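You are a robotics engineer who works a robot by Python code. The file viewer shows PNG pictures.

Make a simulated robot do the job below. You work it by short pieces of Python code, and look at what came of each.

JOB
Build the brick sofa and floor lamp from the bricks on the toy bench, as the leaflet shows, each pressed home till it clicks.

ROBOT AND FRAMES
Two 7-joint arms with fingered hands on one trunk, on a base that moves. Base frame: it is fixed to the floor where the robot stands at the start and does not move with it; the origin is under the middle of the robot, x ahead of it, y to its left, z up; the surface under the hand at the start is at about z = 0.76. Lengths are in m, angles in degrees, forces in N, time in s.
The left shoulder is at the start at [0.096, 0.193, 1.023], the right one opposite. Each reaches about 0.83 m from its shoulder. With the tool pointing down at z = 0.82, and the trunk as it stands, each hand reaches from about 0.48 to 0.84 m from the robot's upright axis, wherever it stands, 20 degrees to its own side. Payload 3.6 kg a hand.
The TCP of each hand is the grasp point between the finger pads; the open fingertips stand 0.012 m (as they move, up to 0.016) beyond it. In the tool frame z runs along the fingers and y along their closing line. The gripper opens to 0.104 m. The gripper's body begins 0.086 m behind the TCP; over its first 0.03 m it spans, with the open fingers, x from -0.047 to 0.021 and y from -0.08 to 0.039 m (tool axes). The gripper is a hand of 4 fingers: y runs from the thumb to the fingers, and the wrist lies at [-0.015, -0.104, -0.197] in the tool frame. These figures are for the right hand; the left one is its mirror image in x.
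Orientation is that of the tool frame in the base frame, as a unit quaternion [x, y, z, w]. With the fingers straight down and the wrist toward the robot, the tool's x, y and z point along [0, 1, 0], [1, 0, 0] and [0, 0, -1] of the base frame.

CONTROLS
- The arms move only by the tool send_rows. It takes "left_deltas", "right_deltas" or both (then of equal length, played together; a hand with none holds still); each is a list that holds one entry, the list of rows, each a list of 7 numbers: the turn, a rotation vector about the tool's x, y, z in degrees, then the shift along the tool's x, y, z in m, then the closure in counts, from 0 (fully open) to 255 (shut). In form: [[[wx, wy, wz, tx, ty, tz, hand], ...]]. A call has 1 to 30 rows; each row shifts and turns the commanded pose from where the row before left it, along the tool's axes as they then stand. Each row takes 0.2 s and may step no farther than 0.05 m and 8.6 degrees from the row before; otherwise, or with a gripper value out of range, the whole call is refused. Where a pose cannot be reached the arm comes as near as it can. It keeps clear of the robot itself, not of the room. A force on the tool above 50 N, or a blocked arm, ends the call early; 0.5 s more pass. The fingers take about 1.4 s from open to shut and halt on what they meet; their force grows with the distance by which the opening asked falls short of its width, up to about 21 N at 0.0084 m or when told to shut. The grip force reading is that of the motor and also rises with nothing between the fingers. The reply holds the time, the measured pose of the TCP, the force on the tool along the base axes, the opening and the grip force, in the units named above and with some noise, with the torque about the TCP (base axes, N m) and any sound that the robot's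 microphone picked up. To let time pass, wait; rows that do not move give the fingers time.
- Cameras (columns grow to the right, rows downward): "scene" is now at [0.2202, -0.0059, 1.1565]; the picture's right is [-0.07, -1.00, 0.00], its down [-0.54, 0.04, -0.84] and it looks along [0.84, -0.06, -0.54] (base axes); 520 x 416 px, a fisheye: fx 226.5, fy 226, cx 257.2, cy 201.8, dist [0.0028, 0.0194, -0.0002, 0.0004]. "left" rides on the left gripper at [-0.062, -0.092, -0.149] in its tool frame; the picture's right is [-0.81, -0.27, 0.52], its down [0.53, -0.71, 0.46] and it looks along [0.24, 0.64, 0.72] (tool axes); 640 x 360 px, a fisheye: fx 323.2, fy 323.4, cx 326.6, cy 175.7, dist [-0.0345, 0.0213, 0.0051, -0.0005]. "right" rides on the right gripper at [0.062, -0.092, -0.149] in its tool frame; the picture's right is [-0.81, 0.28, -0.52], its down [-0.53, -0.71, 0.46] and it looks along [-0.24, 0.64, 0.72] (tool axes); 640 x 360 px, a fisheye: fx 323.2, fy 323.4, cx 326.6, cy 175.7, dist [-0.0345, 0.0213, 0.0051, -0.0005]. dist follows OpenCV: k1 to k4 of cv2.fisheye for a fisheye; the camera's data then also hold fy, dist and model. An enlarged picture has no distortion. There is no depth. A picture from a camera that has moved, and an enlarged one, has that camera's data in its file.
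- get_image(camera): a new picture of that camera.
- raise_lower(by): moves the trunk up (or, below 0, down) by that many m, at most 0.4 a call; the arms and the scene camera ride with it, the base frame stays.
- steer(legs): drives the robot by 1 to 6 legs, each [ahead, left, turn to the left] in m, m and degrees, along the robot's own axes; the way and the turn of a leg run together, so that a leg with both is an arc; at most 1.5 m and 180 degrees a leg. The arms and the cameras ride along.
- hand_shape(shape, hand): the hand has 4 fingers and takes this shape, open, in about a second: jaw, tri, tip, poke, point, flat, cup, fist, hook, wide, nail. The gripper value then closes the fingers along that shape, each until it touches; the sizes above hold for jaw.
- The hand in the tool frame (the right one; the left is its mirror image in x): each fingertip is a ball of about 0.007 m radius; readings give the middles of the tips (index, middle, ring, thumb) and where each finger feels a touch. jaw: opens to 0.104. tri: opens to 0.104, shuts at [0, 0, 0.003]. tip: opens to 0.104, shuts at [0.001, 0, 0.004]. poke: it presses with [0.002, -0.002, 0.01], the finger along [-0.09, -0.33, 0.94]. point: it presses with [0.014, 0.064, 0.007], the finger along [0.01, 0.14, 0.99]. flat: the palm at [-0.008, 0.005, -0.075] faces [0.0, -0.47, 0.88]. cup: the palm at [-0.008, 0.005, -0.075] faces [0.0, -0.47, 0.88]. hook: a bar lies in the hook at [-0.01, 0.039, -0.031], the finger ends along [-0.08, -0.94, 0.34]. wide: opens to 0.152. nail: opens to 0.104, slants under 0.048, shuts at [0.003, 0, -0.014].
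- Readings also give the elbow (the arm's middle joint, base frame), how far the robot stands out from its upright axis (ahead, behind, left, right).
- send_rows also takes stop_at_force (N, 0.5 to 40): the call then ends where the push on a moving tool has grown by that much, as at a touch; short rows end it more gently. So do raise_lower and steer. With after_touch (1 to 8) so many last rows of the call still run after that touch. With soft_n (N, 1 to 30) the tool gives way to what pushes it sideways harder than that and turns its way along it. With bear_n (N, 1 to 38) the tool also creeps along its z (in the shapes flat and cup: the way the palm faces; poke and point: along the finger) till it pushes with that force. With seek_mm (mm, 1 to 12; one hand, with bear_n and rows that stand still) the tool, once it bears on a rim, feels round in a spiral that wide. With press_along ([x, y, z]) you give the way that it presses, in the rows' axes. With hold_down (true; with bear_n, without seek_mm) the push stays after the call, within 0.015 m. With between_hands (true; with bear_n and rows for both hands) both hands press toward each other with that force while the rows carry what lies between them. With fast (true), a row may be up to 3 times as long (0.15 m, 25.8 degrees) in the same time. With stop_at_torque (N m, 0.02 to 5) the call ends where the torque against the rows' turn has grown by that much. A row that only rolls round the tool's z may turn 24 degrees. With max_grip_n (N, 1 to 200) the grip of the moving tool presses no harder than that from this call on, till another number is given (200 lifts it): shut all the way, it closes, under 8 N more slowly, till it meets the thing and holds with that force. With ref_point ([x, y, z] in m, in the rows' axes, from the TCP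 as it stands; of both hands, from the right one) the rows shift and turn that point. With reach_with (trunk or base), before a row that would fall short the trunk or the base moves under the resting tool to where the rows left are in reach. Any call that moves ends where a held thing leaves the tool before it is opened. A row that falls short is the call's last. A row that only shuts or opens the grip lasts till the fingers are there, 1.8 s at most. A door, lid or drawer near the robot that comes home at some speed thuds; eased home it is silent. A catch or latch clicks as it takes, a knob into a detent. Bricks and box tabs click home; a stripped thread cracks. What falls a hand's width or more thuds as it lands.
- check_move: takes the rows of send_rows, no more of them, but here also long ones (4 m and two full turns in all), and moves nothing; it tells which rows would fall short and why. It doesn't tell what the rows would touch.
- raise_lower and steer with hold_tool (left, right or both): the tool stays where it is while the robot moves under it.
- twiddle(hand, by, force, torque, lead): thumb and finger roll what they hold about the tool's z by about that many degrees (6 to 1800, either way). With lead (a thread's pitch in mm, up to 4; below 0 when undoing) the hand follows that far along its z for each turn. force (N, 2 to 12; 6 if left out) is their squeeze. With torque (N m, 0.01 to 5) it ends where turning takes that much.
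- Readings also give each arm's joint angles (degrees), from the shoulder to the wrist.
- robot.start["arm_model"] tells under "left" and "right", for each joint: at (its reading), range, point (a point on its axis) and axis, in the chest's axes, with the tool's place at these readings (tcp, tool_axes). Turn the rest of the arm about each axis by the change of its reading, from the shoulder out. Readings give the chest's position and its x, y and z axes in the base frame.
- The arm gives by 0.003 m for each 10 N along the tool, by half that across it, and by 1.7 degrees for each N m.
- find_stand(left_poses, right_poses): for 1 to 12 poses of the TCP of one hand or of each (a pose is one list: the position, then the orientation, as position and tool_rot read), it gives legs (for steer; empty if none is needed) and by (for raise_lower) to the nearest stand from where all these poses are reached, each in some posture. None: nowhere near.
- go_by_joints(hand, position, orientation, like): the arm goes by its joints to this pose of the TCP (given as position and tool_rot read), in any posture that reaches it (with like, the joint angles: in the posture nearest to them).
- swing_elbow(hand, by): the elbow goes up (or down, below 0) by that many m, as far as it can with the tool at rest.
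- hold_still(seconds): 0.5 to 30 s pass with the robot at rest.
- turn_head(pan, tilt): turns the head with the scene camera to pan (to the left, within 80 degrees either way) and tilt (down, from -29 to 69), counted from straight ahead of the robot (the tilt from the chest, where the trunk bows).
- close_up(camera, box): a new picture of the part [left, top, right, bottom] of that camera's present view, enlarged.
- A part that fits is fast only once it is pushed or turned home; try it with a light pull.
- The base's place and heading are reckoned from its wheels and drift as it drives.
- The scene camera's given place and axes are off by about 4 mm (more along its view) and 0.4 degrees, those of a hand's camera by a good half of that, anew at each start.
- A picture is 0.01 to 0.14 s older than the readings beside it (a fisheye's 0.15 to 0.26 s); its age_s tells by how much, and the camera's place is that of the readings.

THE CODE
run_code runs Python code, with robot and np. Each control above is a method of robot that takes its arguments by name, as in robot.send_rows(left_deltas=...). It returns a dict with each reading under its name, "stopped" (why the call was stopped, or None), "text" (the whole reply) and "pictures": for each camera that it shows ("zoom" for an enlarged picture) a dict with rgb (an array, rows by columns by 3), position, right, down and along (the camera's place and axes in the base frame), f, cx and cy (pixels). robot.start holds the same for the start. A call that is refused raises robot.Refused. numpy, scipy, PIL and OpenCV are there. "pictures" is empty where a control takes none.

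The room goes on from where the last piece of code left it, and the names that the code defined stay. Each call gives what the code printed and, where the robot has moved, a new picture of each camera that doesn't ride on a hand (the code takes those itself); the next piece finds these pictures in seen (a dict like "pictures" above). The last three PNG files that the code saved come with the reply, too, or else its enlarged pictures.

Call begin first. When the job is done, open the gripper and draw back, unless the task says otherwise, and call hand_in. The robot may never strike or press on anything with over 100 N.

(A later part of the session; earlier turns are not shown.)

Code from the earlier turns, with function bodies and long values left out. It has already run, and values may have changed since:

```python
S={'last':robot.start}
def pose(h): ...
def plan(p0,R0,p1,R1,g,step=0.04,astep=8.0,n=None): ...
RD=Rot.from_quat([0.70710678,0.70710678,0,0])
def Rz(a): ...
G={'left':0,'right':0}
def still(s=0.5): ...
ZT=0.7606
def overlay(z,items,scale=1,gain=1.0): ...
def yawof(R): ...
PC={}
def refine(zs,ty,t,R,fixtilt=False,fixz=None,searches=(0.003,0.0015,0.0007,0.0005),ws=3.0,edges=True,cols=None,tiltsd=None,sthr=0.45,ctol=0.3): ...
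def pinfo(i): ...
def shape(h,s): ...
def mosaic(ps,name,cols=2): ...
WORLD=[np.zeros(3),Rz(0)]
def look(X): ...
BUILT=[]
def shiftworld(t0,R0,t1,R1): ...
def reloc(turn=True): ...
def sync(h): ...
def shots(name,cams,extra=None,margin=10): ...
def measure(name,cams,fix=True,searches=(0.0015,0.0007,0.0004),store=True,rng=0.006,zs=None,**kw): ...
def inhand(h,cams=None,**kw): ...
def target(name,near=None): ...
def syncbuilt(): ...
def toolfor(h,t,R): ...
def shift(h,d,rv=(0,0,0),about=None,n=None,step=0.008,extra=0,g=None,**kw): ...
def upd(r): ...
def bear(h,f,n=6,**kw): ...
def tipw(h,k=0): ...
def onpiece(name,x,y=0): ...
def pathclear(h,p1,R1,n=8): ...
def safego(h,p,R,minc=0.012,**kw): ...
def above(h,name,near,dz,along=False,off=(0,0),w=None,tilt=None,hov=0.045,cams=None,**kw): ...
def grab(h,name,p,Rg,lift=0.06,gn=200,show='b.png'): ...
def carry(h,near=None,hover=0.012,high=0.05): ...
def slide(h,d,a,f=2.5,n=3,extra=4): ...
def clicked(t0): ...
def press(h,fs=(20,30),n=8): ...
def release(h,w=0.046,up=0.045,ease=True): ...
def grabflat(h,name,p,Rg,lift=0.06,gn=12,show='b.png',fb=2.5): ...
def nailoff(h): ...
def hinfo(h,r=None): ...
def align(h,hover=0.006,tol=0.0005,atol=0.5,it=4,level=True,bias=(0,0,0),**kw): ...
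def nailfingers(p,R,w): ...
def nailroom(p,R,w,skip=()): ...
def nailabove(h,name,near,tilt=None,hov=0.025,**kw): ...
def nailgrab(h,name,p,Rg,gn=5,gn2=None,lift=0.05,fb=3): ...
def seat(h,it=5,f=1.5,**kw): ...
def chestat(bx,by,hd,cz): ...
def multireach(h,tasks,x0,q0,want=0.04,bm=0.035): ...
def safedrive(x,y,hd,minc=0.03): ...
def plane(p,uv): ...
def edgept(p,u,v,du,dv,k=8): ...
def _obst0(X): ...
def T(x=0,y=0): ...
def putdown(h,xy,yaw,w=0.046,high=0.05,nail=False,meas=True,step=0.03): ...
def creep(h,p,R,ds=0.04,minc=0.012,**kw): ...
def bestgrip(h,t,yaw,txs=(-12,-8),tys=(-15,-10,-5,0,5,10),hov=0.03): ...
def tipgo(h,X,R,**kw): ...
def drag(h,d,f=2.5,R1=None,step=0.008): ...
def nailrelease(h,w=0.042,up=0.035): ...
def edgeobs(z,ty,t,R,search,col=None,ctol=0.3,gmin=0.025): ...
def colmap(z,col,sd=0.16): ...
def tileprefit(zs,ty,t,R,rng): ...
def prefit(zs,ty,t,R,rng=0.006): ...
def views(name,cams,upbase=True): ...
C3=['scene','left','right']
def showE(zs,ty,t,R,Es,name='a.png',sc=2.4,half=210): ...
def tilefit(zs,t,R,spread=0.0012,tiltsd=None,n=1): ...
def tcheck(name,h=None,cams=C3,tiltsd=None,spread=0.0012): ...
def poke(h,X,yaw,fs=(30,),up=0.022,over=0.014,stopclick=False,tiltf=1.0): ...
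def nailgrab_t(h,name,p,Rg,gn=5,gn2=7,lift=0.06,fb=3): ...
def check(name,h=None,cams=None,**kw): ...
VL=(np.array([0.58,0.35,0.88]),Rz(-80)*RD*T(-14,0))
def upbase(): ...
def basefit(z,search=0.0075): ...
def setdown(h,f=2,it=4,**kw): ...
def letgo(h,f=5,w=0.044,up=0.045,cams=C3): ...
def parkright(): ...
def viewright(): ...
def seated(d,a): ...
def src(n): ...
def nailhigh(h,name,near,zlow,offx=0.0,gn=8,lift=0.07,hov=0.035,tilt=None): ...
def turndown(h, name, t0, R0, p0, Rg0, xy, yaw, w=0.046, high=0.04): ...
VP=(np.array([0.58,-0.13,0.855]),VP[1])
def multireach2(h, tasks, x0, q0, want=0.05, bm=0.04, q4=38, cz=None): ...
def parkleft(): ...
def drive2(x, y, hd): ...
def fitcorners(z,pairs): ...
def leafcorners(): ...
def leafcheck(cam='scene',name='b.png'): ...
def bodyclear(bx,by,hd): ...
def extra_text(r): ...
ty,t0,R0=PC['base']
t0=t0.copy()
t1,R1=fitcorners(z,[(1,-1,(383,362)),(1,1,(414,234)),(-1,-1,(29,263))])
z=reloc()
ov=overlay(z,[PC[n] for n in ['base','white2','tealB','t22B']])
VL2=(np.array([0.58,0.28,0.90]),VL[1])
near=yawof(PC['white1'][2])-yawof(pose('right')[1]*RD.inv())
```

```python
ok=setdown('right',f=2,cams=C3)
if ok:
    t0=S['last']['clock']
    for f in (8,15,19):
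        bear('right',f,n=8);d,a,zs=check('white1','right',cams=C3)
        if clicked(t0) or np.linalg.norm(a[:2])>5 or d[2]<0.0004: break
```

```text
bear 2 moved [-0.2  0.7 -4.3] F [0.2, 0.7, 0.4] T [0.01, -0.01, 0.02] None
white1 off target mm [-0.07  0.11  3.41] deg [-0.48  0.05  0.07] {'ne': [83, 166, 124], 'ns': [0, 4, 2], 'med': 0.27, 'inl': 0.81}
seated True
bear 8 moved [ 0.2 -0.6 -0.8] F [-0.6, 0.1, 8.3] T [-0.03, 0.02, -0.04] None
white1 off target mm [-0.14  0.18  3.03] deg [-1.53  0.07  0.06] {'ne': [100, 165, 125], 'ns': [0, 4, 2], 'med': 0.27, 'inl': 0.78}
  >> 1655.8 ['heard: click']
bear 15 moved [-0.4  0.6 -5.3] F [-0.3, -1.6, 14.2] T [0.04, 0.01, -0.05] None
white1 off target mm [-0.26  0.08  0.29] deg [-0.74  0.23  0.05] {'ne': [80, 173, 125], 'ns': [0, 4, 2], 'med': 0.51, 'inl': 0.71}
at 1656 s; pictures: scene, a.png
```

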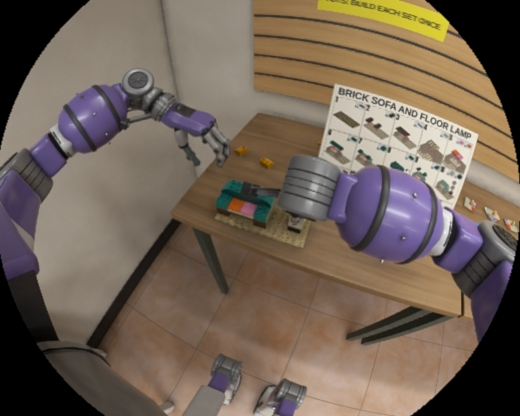

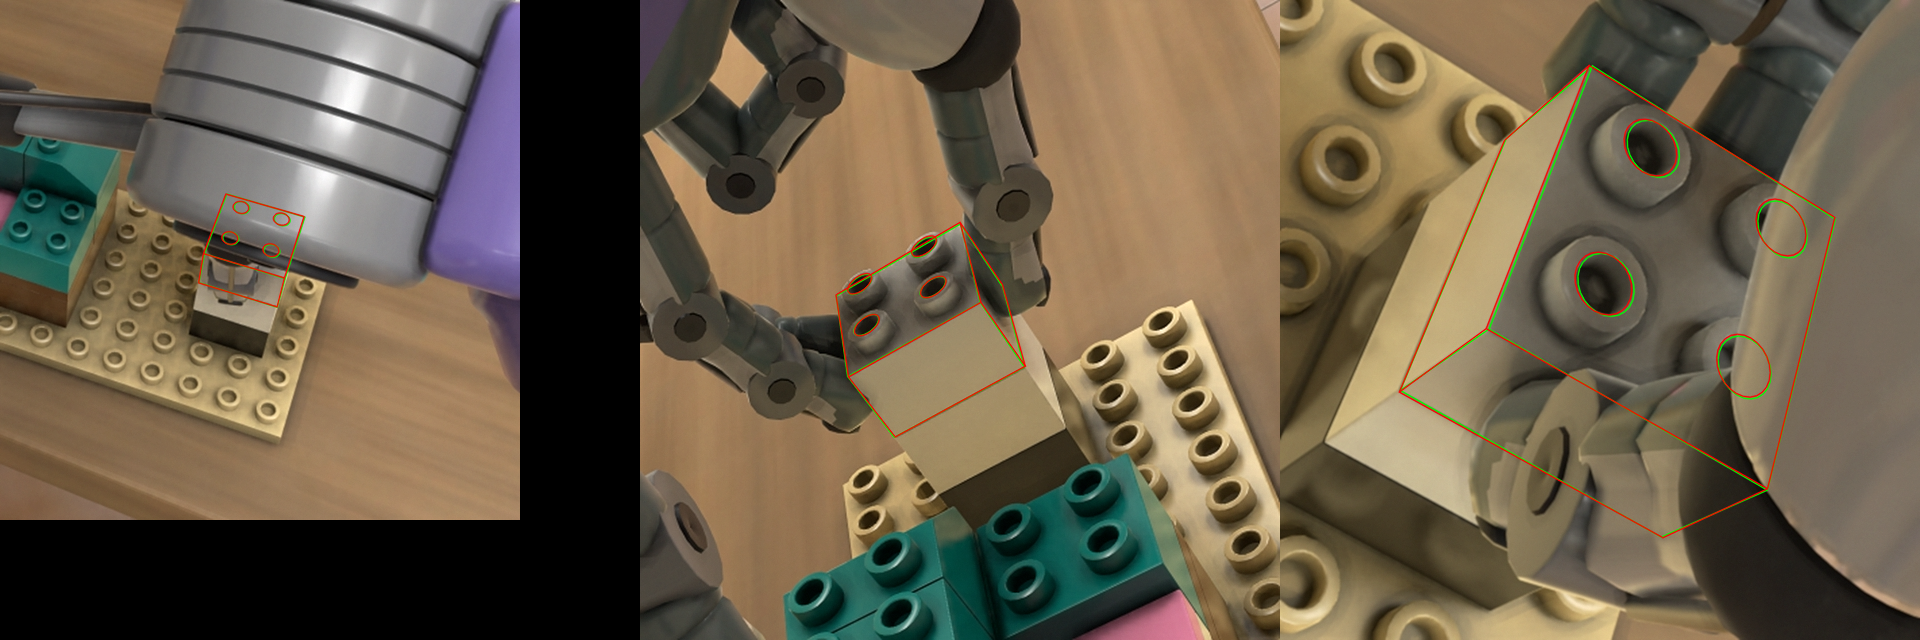

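```python
release('right',w=0.046,up=0.06)
d,a,zs=check('white1',cams=C3)
if abs(d[2])<0.0007: BUILT.append('white1');syncbuilt()
safego('right',[0.57,-0.10,0.90],Rz(25)*RD,it=0)
safego('right',[0.52,-0.28,0.91],Rz(45)*RD,it=0)
parkright();z=upbase()
ty,t,R=PC['yplate'];print(t,yawof(R));X=t+R.apply([-0.016,0,0.0064])
ql=[90,40,-60,60,90,-70,-60]
x=multireach2('left',[(X+[0,0,0.01],(-80,-40),(-22,-16),(-6,6)),(X+[-0.05,0.12,0.01],(-80,-40),(-22,-16),(-6,6))],[0.3,0.04,0],ql,q4=45)
```

```text
bear 1.5 moved [ 2.3 -1.3  1.5] F [-0.2, -0.2, 2.8] T [0.0, 0.0, -0.05] None
white1 off target mm [ 0.09 -0.07 -0.13] deg [-0.21 -0.39  0.38] {'ne': [112, 163, 154], 'ns': [3, 4, 3], 'med': 0.25, 'inl': 0.77}
base [0.5764 0.1448 0.7606] -88.75 (36, 0.04102821756509911)
[0.9728 0.0615 0.7606] -18.893143165551628
cost 0.0 stand [ 0.295 -0.034 -0.   ] [np.float64(0.132), np.float64(0.122)]
   [ 87.  31. -55.  64.  95. -48. -49. -58. -16.  -0.] [0.072 0.086 0.076 0.012] elb [0.62 0.3  0.96] err 0.0
   [ 77.  41. -37.  65. 101. -66. -68. -66. -16.  -0.] [0.163 0.161 0.125 0.012] elb [0.57 0.35 0.95] err 0.0
at 1668 s; pictures: scene, a.png
```

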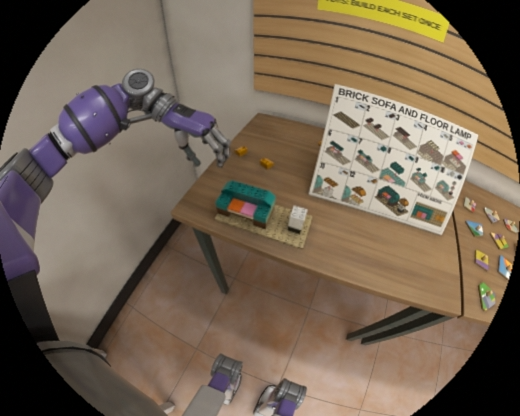

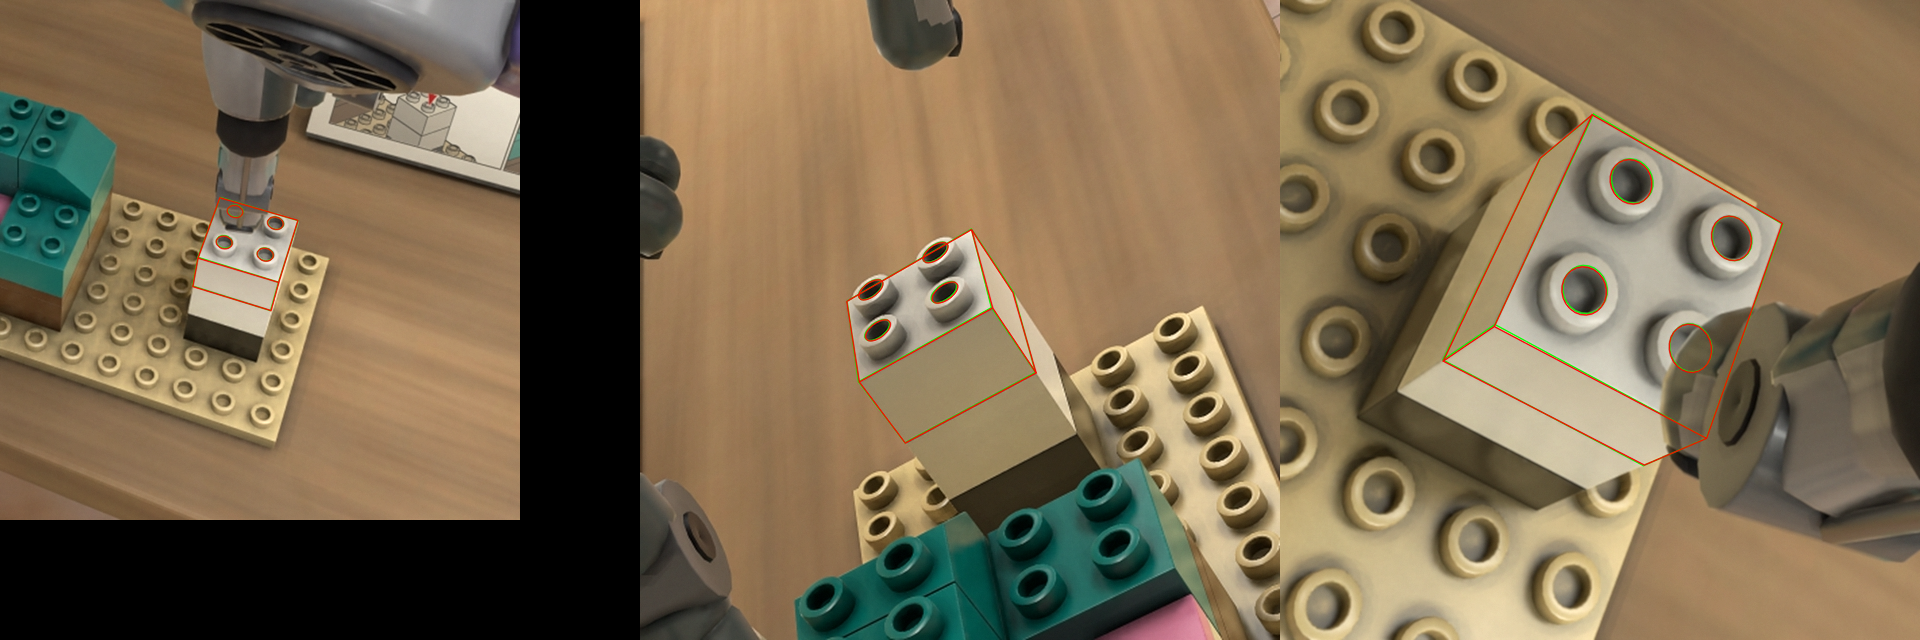

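```python
safedrive(0.30,0.02,0);z=reloc()
look([0.85,0.1,0.8]);lc=leafcheck()
shape('left','poke');still(1)
Rp=Rz(-62)*RD*T(-16,0)
safego('left',[0.90,0.22,0.87],Rp,it=0)
ty,t,R=PC['yplate'];X=t+R.apply([-0.016,0,0.0064])
creep('left',tipgo('left',X+[0,0,0.04],Rp),Rp,ds=0.06)
zs,m=measure('yplate',['left'])
mosaic([overlay(z,[PC['base']]),lc,overlay(zs[0],[m],gain=1.4)],'a.png',3)
```

```text
drive clearance [0.189 0.142 0.084]
base [0.2971, 0.0249, 0.3] None
reloc [ 0.1562 -0.3467  0.    ] 0.07 30 0.07
   [0.918 0.171 0.849] [0.129 0.147 0.117 0.085] [ 92.  46. -58.  80. 103. -52. -45.] [0.0, -0.31, -0.09]
   [0.94  0.119 0.83 ] [0.115 0.108 0.095 0.066] [ 93.  37. -60.  74.  98. -50. -43.] [-0.31, 0.23, -0.08]
   [0.957 0.071 0.808] [0.076 0.085 0.077 0.044] [ 94.  28. -63.  67.  96. -47. -44.] [-0.16, 0.05, -0.06]
yplate [0.9699 0.063  0.7606] d [-3.1   1.35  0.  ] rpy [  0.    0.  -18.8] {'ne': [57], 'ns': [6], 'med': 0.21, 'inl': 0.7}
at 1684 s; pictures: scene, a.png
```

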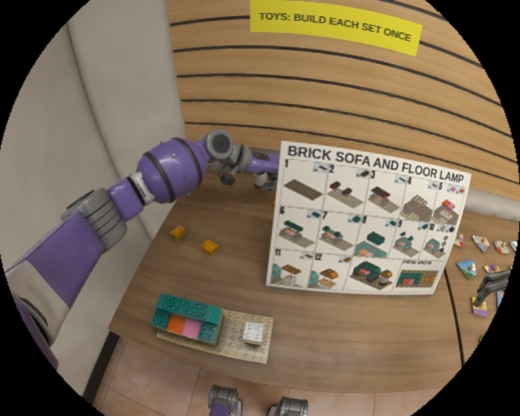

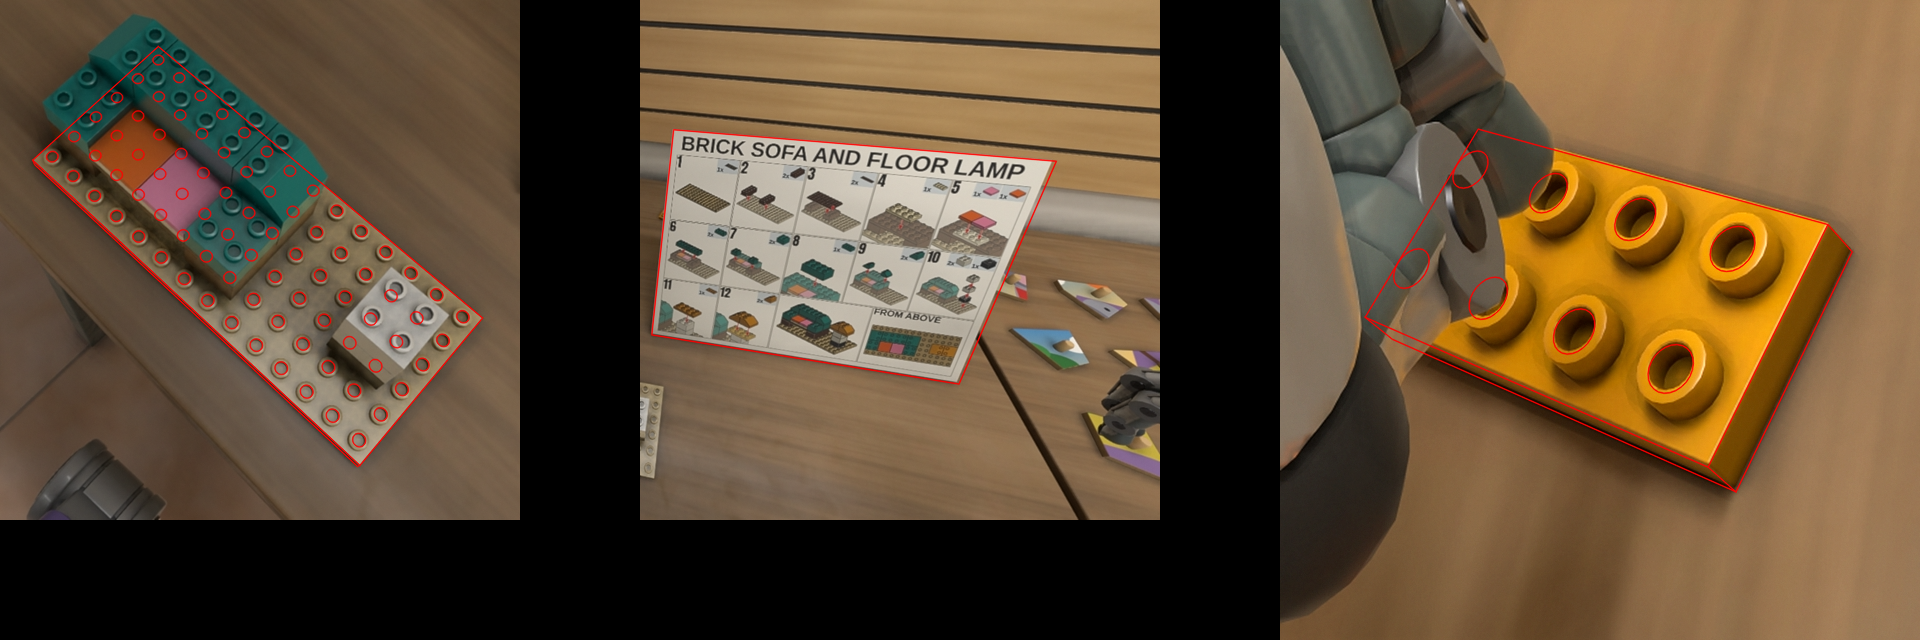

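```python
ty,t,R=PC['yplate'];X=t+R.apply([-0.016,0,0.0064])
safego('left',tipgo('left',X+[0,0,0.017],Rp),Rp,step=0.01,it=1)
bear('left',2.5,n=12);print(((tipw('left')-X)*1000).round(1))
def follow(h,name,off):
    # piece hangs on the fingertip at piece-frame point off; search its yaw
    ty,t,R=PC[name];tp=tipw(h);zs=None;best=None
    PC[name]=[ty,np.array([*(tp[:2]-R.apply(off)[:2]),ZT]),R];zs=shots(name,[h])
    for dy in (0,-6,-12,-18,-24,-30,6):
        R1=Rz(yawof(R)+dy);t1=np.array([*(tp[:2]-R1.apply(off)[:2]),ZT])
        try:
            t2,R2=prefit(zs,ty,t1,R1,0.004);t2,R2,i=refine(zs,ty,t2,R2,fixtilt=True,fixz=ZT);s=pinfo(i)
            sc=sum(s['ns'])*10+sum(s['ne'])*s['inl']
            if best is None or sc>best[0]: best=(sc,t2,R2,s)
        except Exception as e: pass
    PC[name]=[ty,best[1],best[2]];print(name,best[1],round(yawof(best[2]),1),best[3]);return zs
ims=[]
for d in ([-0.005,0.04,0],[-0.015,0.045,0],[-0.025,0.045,0]):
    drag('left',d);zs=follow('left','yplate',[-0.016,0,0]);ims.append(overlay(zs[0],[PC['yplate']],gain=1.3))
mosaic(ims,'a.png',3)
```

```text
bear 2.5 moved [  0.3  -1.4 -11.5] F [0.7, -0.9, 2.0] T [0.01, 0.01, 0.02] None
[-1.3 -1.   6.2]
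drag [0.9496 0.1068 0.7719] [-0.2, -0.3, 3.7] None [0.119 0.109 0.084 0.01 ]
yplate [0.9639 0.104  0.7606] -19.7 {'ne': [50], 'ns': [1], 'med': 0.36, 'inl': 0.62}
drag [0.9339 0.1551 0.7734] [0.9, -0.7, 2.9] None [0.158 0.14  0.099 0.011]
NO STUDS
yplate [0.9482 0.1499 0.7606] -19.0 {'ne': [30], 'ns': [2], 'med': 0.51, 'inl': 0.56}
drag [0.9035 0.206  0.7725] [1.2, -0.6, 2.4] None [0.175 0.177 0.125 0.01 ]
NO STUDS
yplate [0.9194 0.2021 0.7606] -18.2 {'ne': [28], 'ns': [2], 'med': 0.73, 'inl': 0.59}
at 1695 s; pictures: scene, a.png
```

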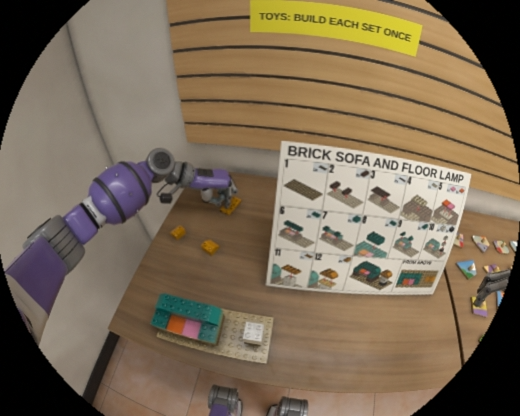

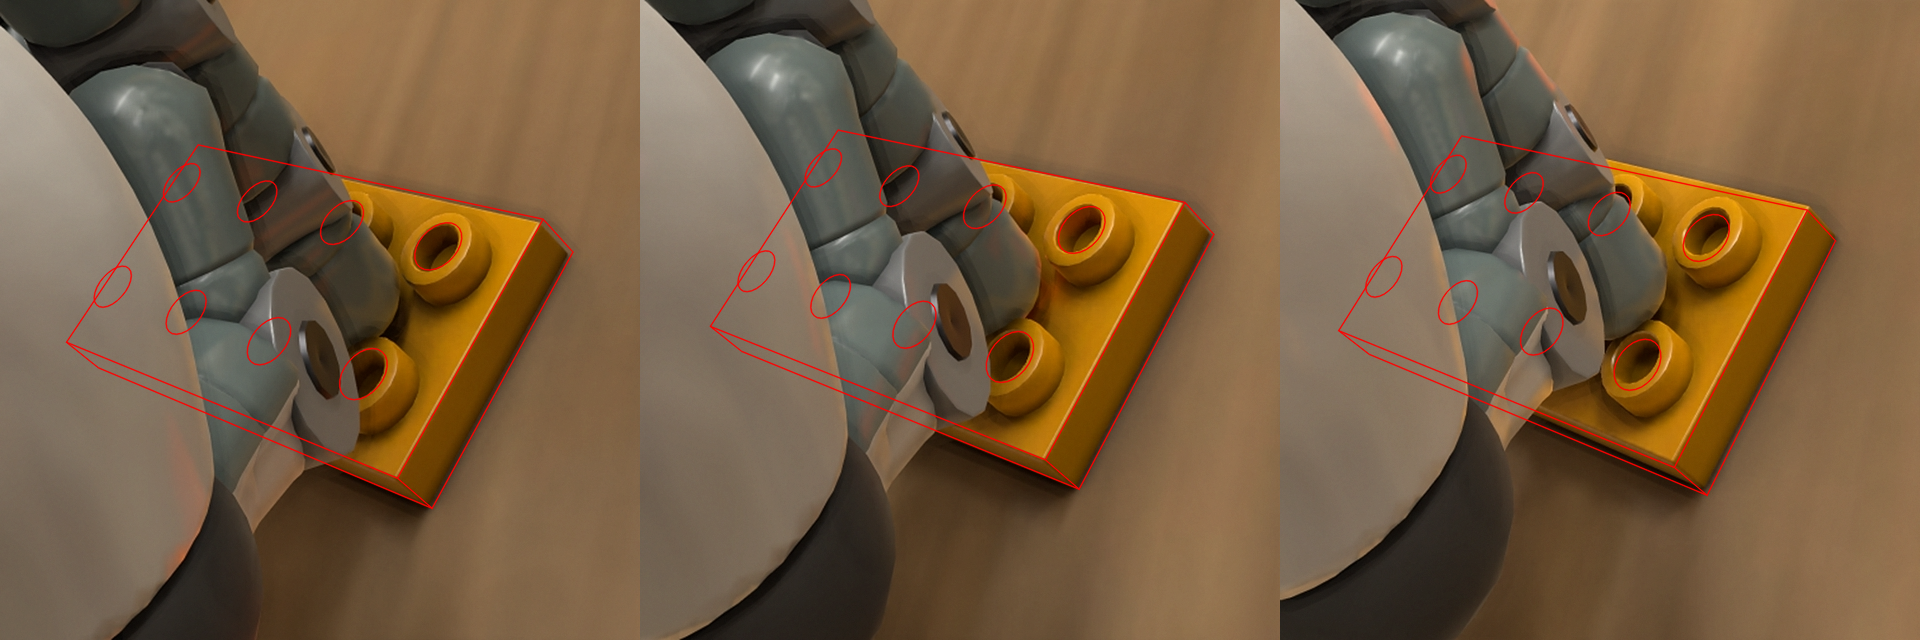

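```python
for xy in ((0.919,0.202),(0.89,0.19),(0.87,0.18)):
    for yw in (-108,72):
        Rg=Rz(yw)*RD;P_=np.array([*xy,ZT-0.004])
        print(xy,yw,pathclear('left',P_+[0,0,0.06],Rg),pathclear('left',P_,Rg)[1:],robot.check_move(left_deltas=[plan(*pose('left'),P_,Rg,G['left'])[:30]])['text'][:150].split('\n')[0])
```

```text
(0.919, 0.202) -108 (array([0.146, 0.164, 0.066, 0.018]), np.float64(0.0), array([ 108.,   19.,  -63.,   27.,  101.,  -95., -102.])) (np.float64(0.0028), array([ 105.,   12.,  -64.,   11.,   99.,  -91., -113.])) left hand would fall short: row 7 (row 7: the arm is stretched; short by 0.003 m and 3.0 degrees; the last pose is in reach with the trunk moved by -0
(0.919, 0.202) 72 (array([0.003, 0.082, 0.101, 0.017]), np.float64(0.0), array([  78.,   -1.,  -21.,   75.,  -25., -114.,   76.])) (np.float64(0.0), array([  79.,    8.,  -38.,   70.,   -5., -110.,   93.])) every row is in reach
(0.89, 0.19) -108 (array([0.12 , 0.15 , 0.095, 0.018]), np.float64(0.0), array([102.,  28., -63.,  51., 102., -92., -90.])) (np.float64(0.0), array([ 98.,  25., -64.,  43., 101., -88., -97.])) every row is in reach
(0.89, 0.19) 72 (array([-0.016,  0.07 ,  0.123,  0.017]), np.float64(0.0), array([  71.,   -9.,  -13.,   83.,  -39., -114.,   68.])) (np.float64(0.0), array([  73.,    7.,  -36.,   78.,  -10., -114.,   91.])) every row is in reach
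(0.87, 0.18) -108 (array([0.1  , 0.141, 0.115, 0.018]), np.float64(0.0), array([ 99.,  32., -62.,  61., 103., -89., -84.])) (np.float64(0.0), array([ 95.,  29., -64.,  55., 101., -85., -91.])) every row is in reach
(0.87, 0.18) 72 (array([-0.023,  0.061,  0.128,  0.017]), np.float64(0.0), array([ 105.,   25.,  -82.,   88.,   46., -114.,  128.])) (np.float64(0.0), array([  66.,   -1.,  -25.,   84.,  -27., -114.,   81.])) every row is in reach
at 1695 s; pictures: scene
```

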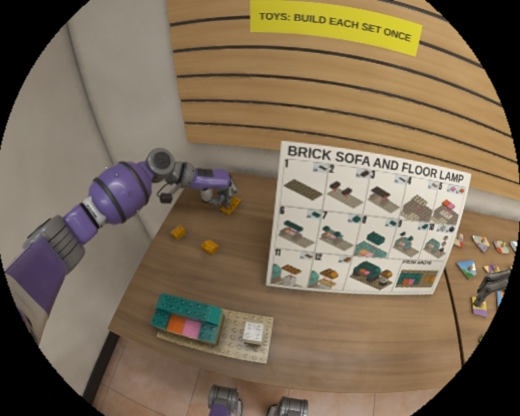

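```python
tp0=tipw('left');t=PC['yplate'][1].copy();drag('left',[-0.048,-0.015,0])
PC['yplate'][1]=t+np.append((tipw('left')-tp0)[:2],0)
shift('left',[0,0,0.012],step=0.006);shift('left',[0,0,0.05],step=0.015);still()
zs,m=measure('yplate',['left'])
safego('left',[m[1][0],m[1][1],0.85],Rz(-105)*RD,it=0)
p,Rg=nailabove('left','yplate',-108)
```

```text
drag [0.8558 0.1924 0.7723] [0.8, 0.7, 3.0] None [0.136 0.16  0.173 0.011]
yplate [0.8729 0.187  0.7606] d [ 1.22 -1.43  0.  ] rpy [  0.     0.   -15.34] {'ne': [156], 'ns': [8], 'med': 0.81, 'inl': 0.53}
room {'yplate': 5.6, 'yslB': 82.6, 'yslA': 91.4}
yplate [0.873  0.1867 0.7606] d [ 0.1  -0.34  0.  ] rpy [  0.     0.   -15.23] {'ne': [52], 'ns': [8], 'med': 0.57, 'inl': 0.62}
[94.9, 31.4, -59.8, 58.5, 99.5, -86.4, -86.0] [0.122 0.148 0.118 0.026]
at 1709 s; pictures: scene, a.png
```

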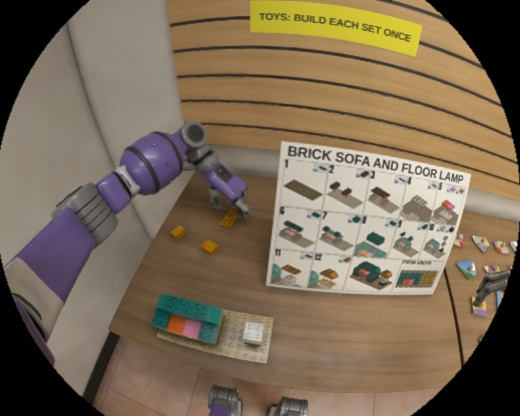

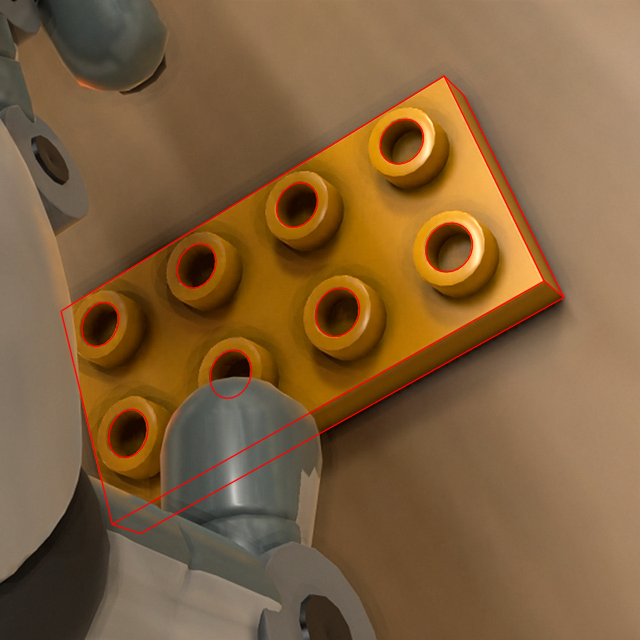

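```python
nailgrab('left','yplate',p,Rg,gn=5,gn2=7,lift=0.04)
```

```text
bear 3 moved [ 1.1 -1.6 -7.8] F [-1.0, -1.1, 2.2] T [-0.06, 0.03, 0.03] None
at [ 0.4 -0.7 -2. ]
 w 0.0435 gf 0.0 F [0.04, 0.09, 1.34] tips [[-0.0012, 0.0283, -0.0139], [0.0084, -0.0037, -0.0471], [0.0248, -0.007, -0.0548], [-0.0009, -0.0295, -0.0151]] touch [[-0.0048, 0.0257, -0.0077], None, None, None]
bear 3 moved [-1.1  1.3  0.1] F [0.2, 0.2, 2.8] T [-0.01, 0.0, 0.04] None
 w 0.0273 gf 4.6 F [0.22, 0.38, 3.01] tips [[-0.0029, 0.0203, -0.0137], [0.0092, -0.0027, -0.0566], [0.0246, -0.0057, -0.0623], [-0.0025, -0.022, -0.0147]] touch [[-0.0006, 0.0152, -0.0115], None, None, [0.0001, -0.0161, -0.0102]]
bear 3 moved [ 0.  -0.1  0.1] F [0.1, -0.8, 2.6] T [0.07, -0.01, 0.01] None
 w 0.0272 gf 7.4 F [0.22, 0.49, 3.12] tips [[-0.0029, 0.0203, -0.0137], [0.0098, -0.0033, -0.0581], [0.0249, -0.0049, -0.0648], [-0.0025, -0.022, -0.0147]] touch [[-0.0015, 0.0147, -0.011], None, None, [-0.0008, -0.0154, -0.0099]]
yplate [0.873  0.1893 0.7704] d [-0.86  3.07 -0.14] rpy [ -1.49  -3.89 -15.55] {'ne': [39], 'ns': [6], 'med': 0.24, 'inl': 0.84}
 in hand [-0.43 -2.74 -7.26] [-1.44 -3.42 89.63]
 w 0.0266 gf 7.4 F [0.29, 0.14, -0.12] tips [[-0.0029, 0.0203, -0.0137], [0.0098, -0.0033, -0.0581], [0.0249, -0.0049, -0.0648], [-0.0022, -0.0221, -0.0138]] touch [[-0.0004, 0.0144, -0.0098], None, None, [-0.0009, -0.017, -0.01]]
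yplate [0.8725 0.1879 0.7959] d [-0.03 -1.87 -3.41] rpy [ -2.13  -3.15 -15.9 ] {'ne': [88], 'ns': [6], 'med': 0.25, 'inl': 0.87}
 in hand [-0.   -0.93 -3.85] [-2.08 -2.68 89.28]
at 1723 s; pictures: scene, b.png
```

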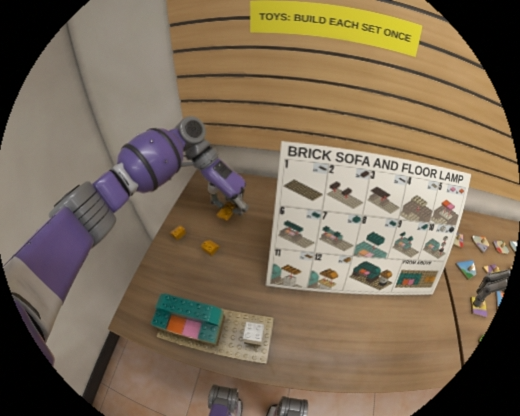

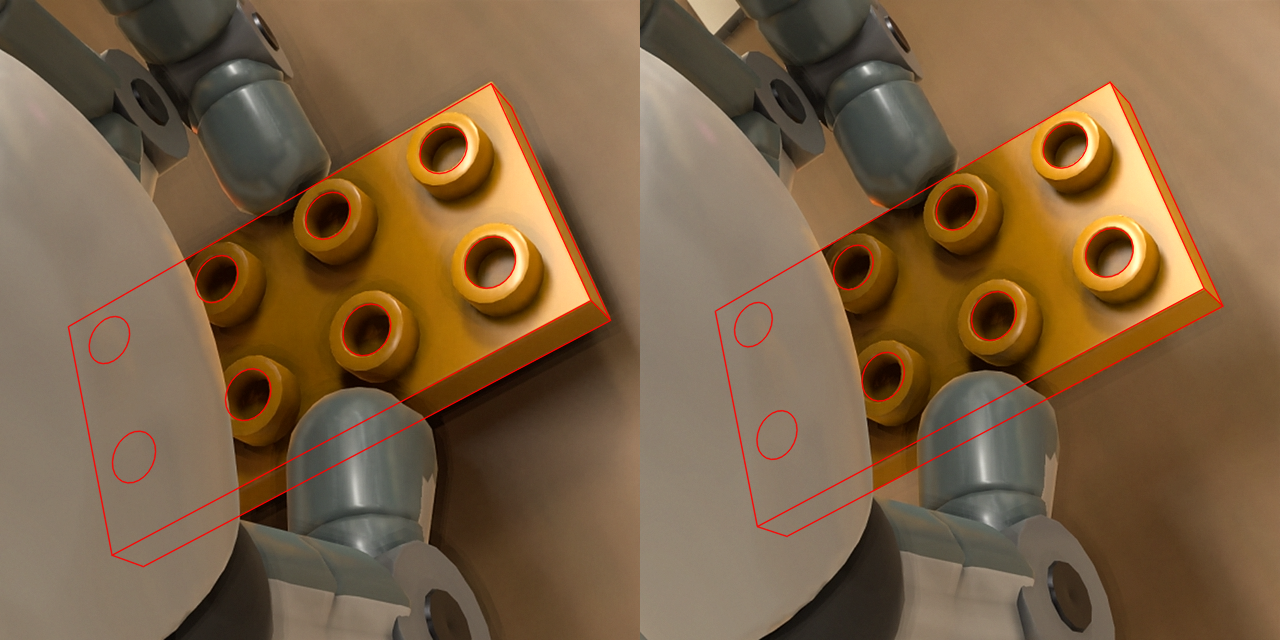

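```python
p,R=pose('left')
safego('left',[0.86,0.20,0.87],Rz(-95)*RD,step=0.012,astep=4,it=0)
safego('left',[0.85,0.22,0.875],Rz(-20)*RD,step=0.012,astep=5,it=0);hinfo('left')
safedrive(0.08,0.0,0);z=reloc();hinfo('left')
zs,m=inhand('left',cams=['left','scene'])
mosaic([overlay(z,[PC['base'],PC['white1']])]+[overlay(zz,[m],gain=1.3) for zz in zs],'a.png',3)
```

```text
w 0.026 gf 6.7 F [0.44, 0.24, 0.34] tips [[-0.0023, 0.0208, -0.0131], [0.0098, -0.0033, -0.0581], [0.0249, -0.0049, -0.0648], [-0.0021, -0.0223, -0.0153]] touch [[0.0001, 0.016, -0.0091], None, None, [0.0006, -0.0158, -0.0079]]
drive clearance [0.106 0.138 0.079]
base [0.0826, -0.0039, 0.4] None
reloc [ 0.2585 -0.4964  0.    ] -0.0 36 0.07
 w 0.0257 gf 7.0 F [0.33, -0.2, 0.12] tips [[-0.0023, 0.0201, -0.0131], [0.0098, -0.0033, -0.0581], [0.0249, -0.0049, -0.0648], [-0.0022, -0.0219, -0.0155]] touch [[0.0016, 0.0151, -0.0084], None, None, [0.0009, -0.0162, -0.0077]]
yplate [0.632  0.1975 0.8794] d [0.79 1.64 0.28] rpy [-0.04 -8.3  70.21] {'ne': [77, 100], 'ns': [6, 6], 'med': 0.71, 'inl': 0.57}
 in hand [ 1.81 -0.74 -4.14] [-0.1  -8.39 90.01]
at 1733 s; pictures: scene, a.png
```

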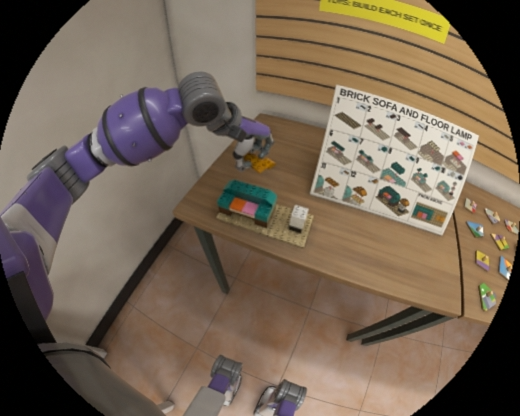

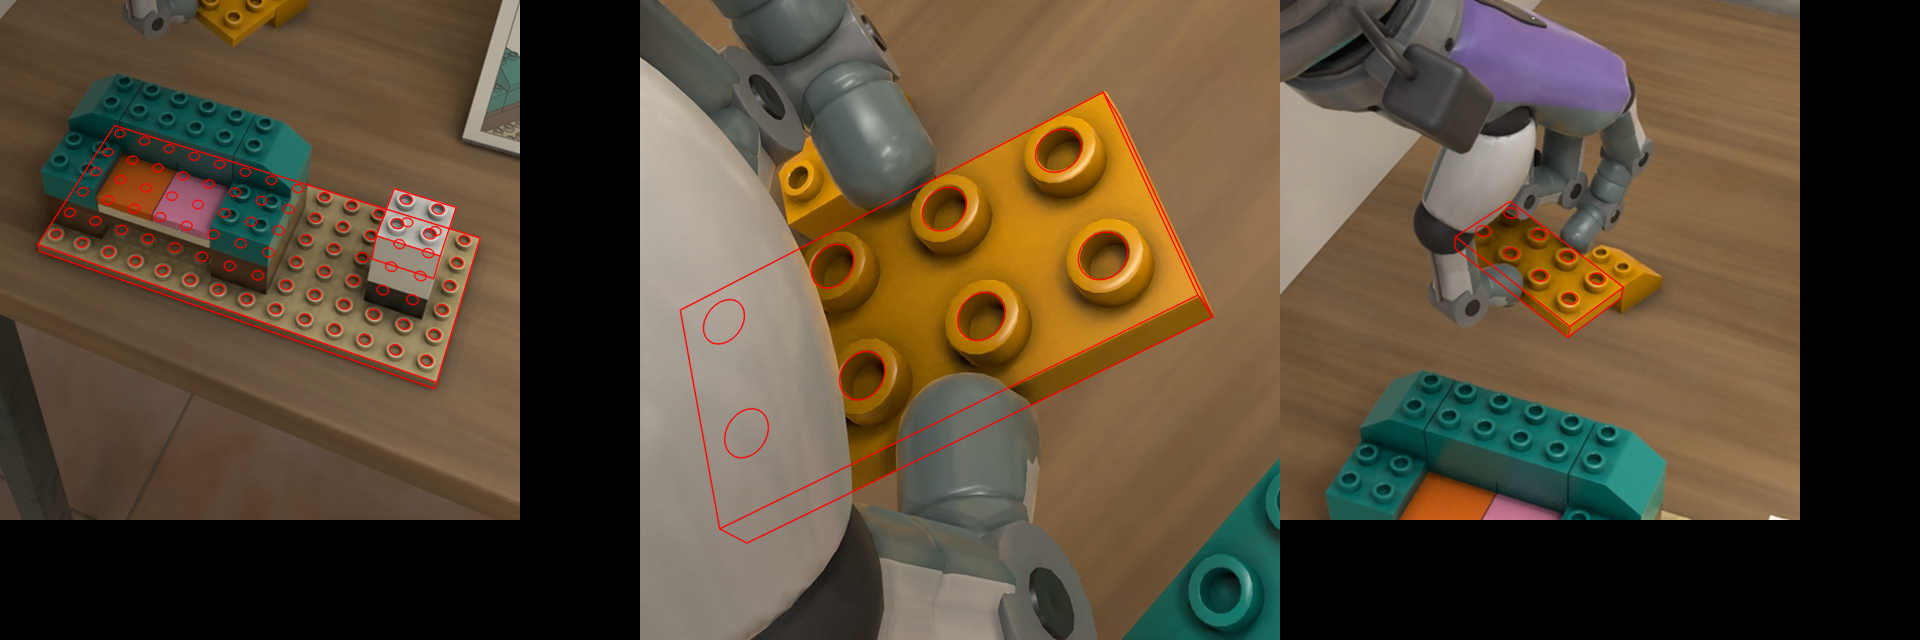

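```python
sync('left');tt,Rt=target('yplate',90);pp,RR=toolfor('left',tt+[0,0,0.04],Rt)
safego('left',pp,RR,step=0.015,astep=4,it=0)
VP=(np.array([0.585,-0.11,0.89]),VP[1])
safego('right',[0.52,-0.25,0.92],Rz(50)*RD,it=0);safego('right',*VP,it=0)
zs,m=inhand('left',cams=['left','right'])
pp,RR=toolfor('left',tt+[0,0,0.013],Rt);safego('left',pp,RR,step=0.01,it=0);sync('left')
d,a=align('left',hover=0.008,it=3,cams=C3,tol=0.0006)
```

```text
yplate [0.5761 0.0637 0.8664] d [-1.44 -0.8   3.06] rpy [-0.46 -1.92 91.31] {'ne': [40, 74], 'ns': [6, 8], 'med': 0.73, 'inl': 0.62}
 in hand [ 0.6  -2.21 -7.05] [ -0.65 -10.27  90.19]
yplate off target mm [ 0.49  0.36 11.8 ] deg [0.81 0.47 0.03] {'ne': [40, 46, 80], 'ns': [4, 6, 8], 'med': 0.7, 'inl': 0.62}
  left reg 9 0.05 [ 0.1 -0.2  0.7]
yplate off target mm [-0.39 -0.45  8.23] deg [ 0.09 -2.09 -1.97] {'ne': [80, 22, 70], 'ns': [4, 6, 8], 'med': 0.63, 'inl': 0.55}
  left reg 9 0.05 [0.9 0.9 0.4]
yplate off target mm [0.52 0.37 8.37] deg [ 0.82 -0.04  0.44] {'ne': [68, 48, 80], 'ns': [4, 6, 8], 'med': 0.51, 'inl': 0.77}
yplate off target mm [0.56 0.25 8.37] deg [0.49 0.01 0.51] {'ne': [79, 44, 66], 'ns': [4, 6, 8], 'med': 0.64, 'inl': 0.61}
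at 1744 s; pictures: scene, a.png
```

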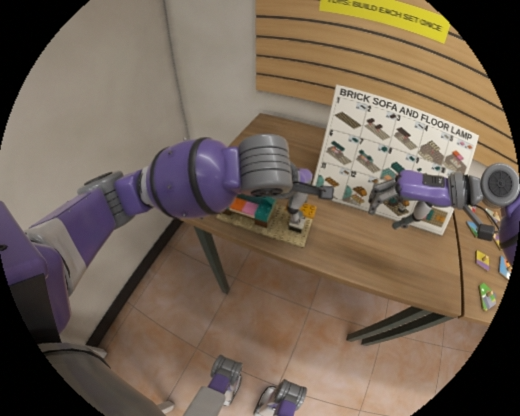

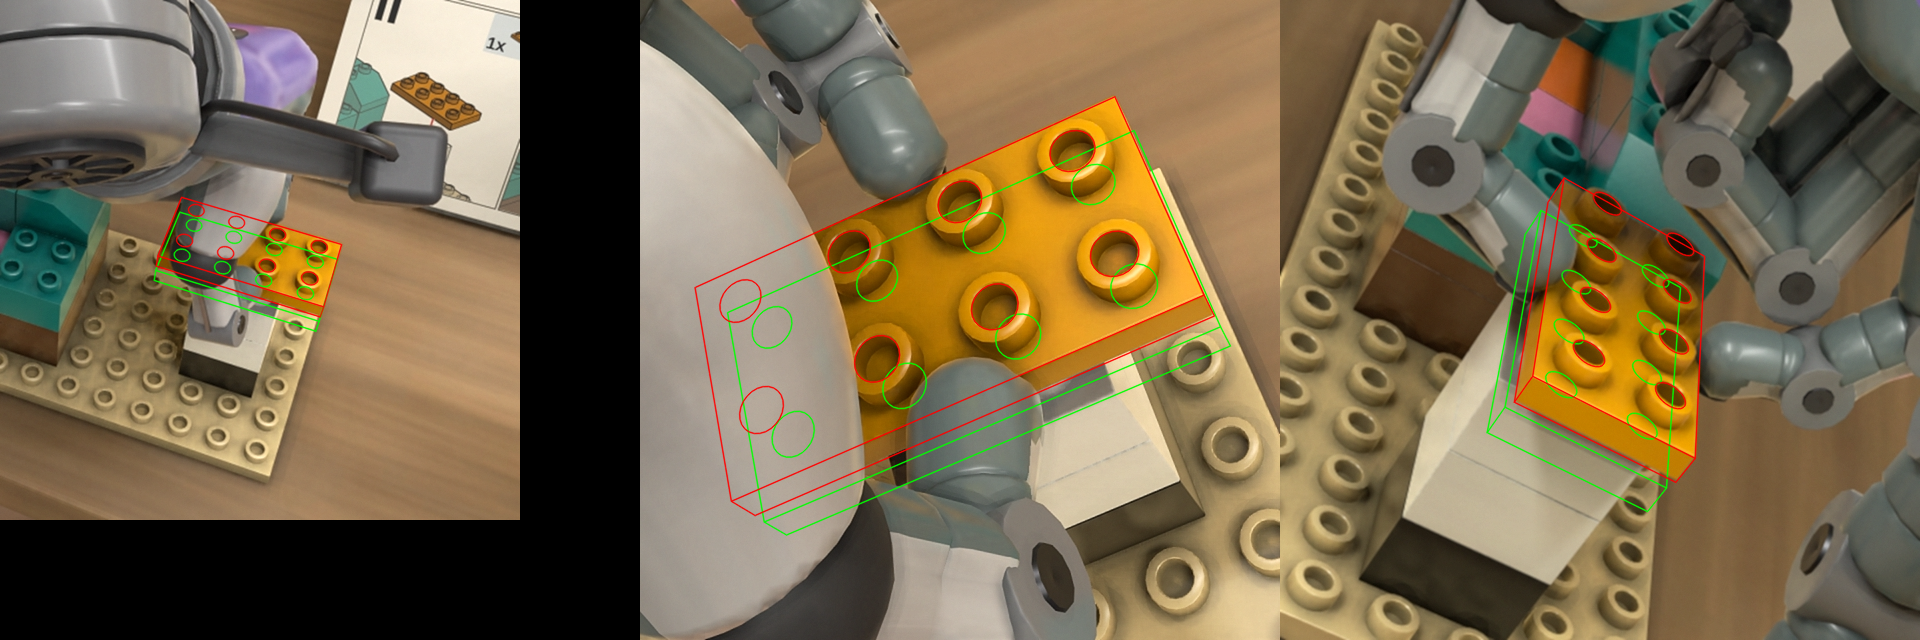

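```python
ok=setdown('left',f=1.5,cams=C3);hinfo('left')
```

```text
left reg 9 0.05 [ 0.6 -0.5  0.2]
yplate off target mm [0.5  0.41 7.2 ] deg [ 0.44 -0.05  0.52] {'ne': [79, 40, 62], 'ns': [4, 6, 8], 'med': 0.7, 'inl': 0.59}
bear 1.5 moved [ 0.4 -0.8 -2.8] F [0.2, 0.6, 0.9] T [0.02, 0.05, 0.01] None
  left reg 9 0.04 [ 0.8  0.4 -0.8]
yplate off target mm [-0.04 -0.05  3.46] deg [0.19 0.44 0.43] {'ne': [78, 47, 66], 'ns': [4, 6, 8], 'med': 0.6, 'inl': 0.66}
seated True
 w 0.0267 gf 6.8 F [-0.2, 0.03, 0.79] tips [[-0.0024, 0.0192, -0.0134], [0.0098, -0.0033, -0.0581], [0.0249, -0.0049, -0.0648], [-0.0014, -0.0216, -0.0145]] touch [[0.0016, 0.0155, -0.0085], None, None, [0.0016, -0.0172, -0.0082]]
at 1748 s; pictures: scene, a.png
```

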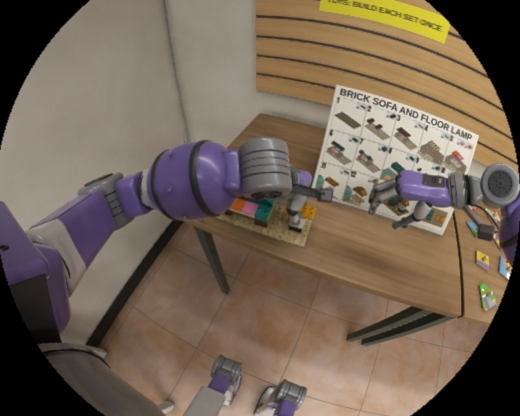

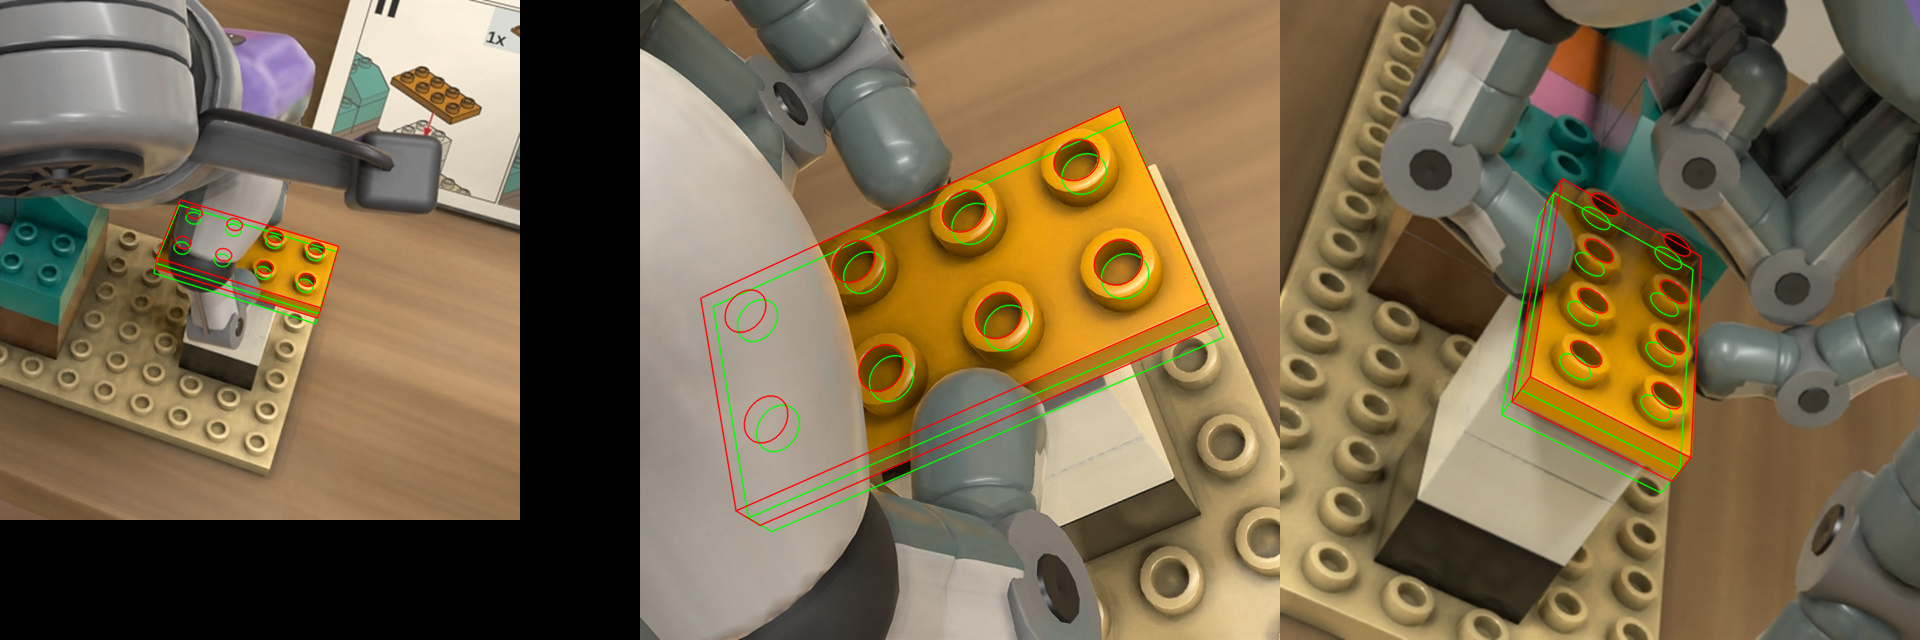

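```python
letgo('left',f=2.5,w=0.046)
shape('left','poke');still(1)
c=poke('left',onpiece('yplate',0,0),-25,fs=(10,18),stopclick=True)
print('click',c)
d,a,zs=check('yplate',cams=C3)
if c and abs(d[2])<0.0007: BUILT.append('yplate');syncbuilt()
```

```text
bear 2.5 moved [ 0.   0.  -0.1] F [-0.5, -0.6, 2.8] T [0.03, -0.01, -0.02] None
yplate off target mm [-0.14 -0.07  3.42] deg [-0.48  0.01  0.31] {'ne': [17, 25, 148], 'ns': [5, 7, 8], 'med': 0.4, 'inl': 0.75}
bear 3 moved [ 1.  -0.3 -5.8] F [1.3, 0.6, 3.1] T [-0.04, 0.0, 0.0] None
  tip vs point [ 0.2 -0.4  9.1]
bear 10 moved [-1.1  0.  -2.2] F [0.5, -0.6, 9.4] T [-0.04, -0.02, 0.0] None
  tip vs point [-3.  -0.5  6.8]
  >> 1768.7 ['heard: click']
bear 18 moved [ 0.7  0.  -1.8] F [-1.2, 2.4, 17.8] T [-0.07, -0.05, -0.01] None
  tip vs point [-1.1 -0.2  4.7]
  after [0.25, 0.38, 0.19] [ 0.5 -0.9 20.9]
click True
yplate off target mm [-0.1   0.31 -0.06] deg [-0.35  0.73  0.28] {'ne': [119, 115, 165], 'ns': [5, 6, 7], 'med': 1.03, 'inl': 0.49}
at 1770 s; pictures: scene, b.png, a.png
```

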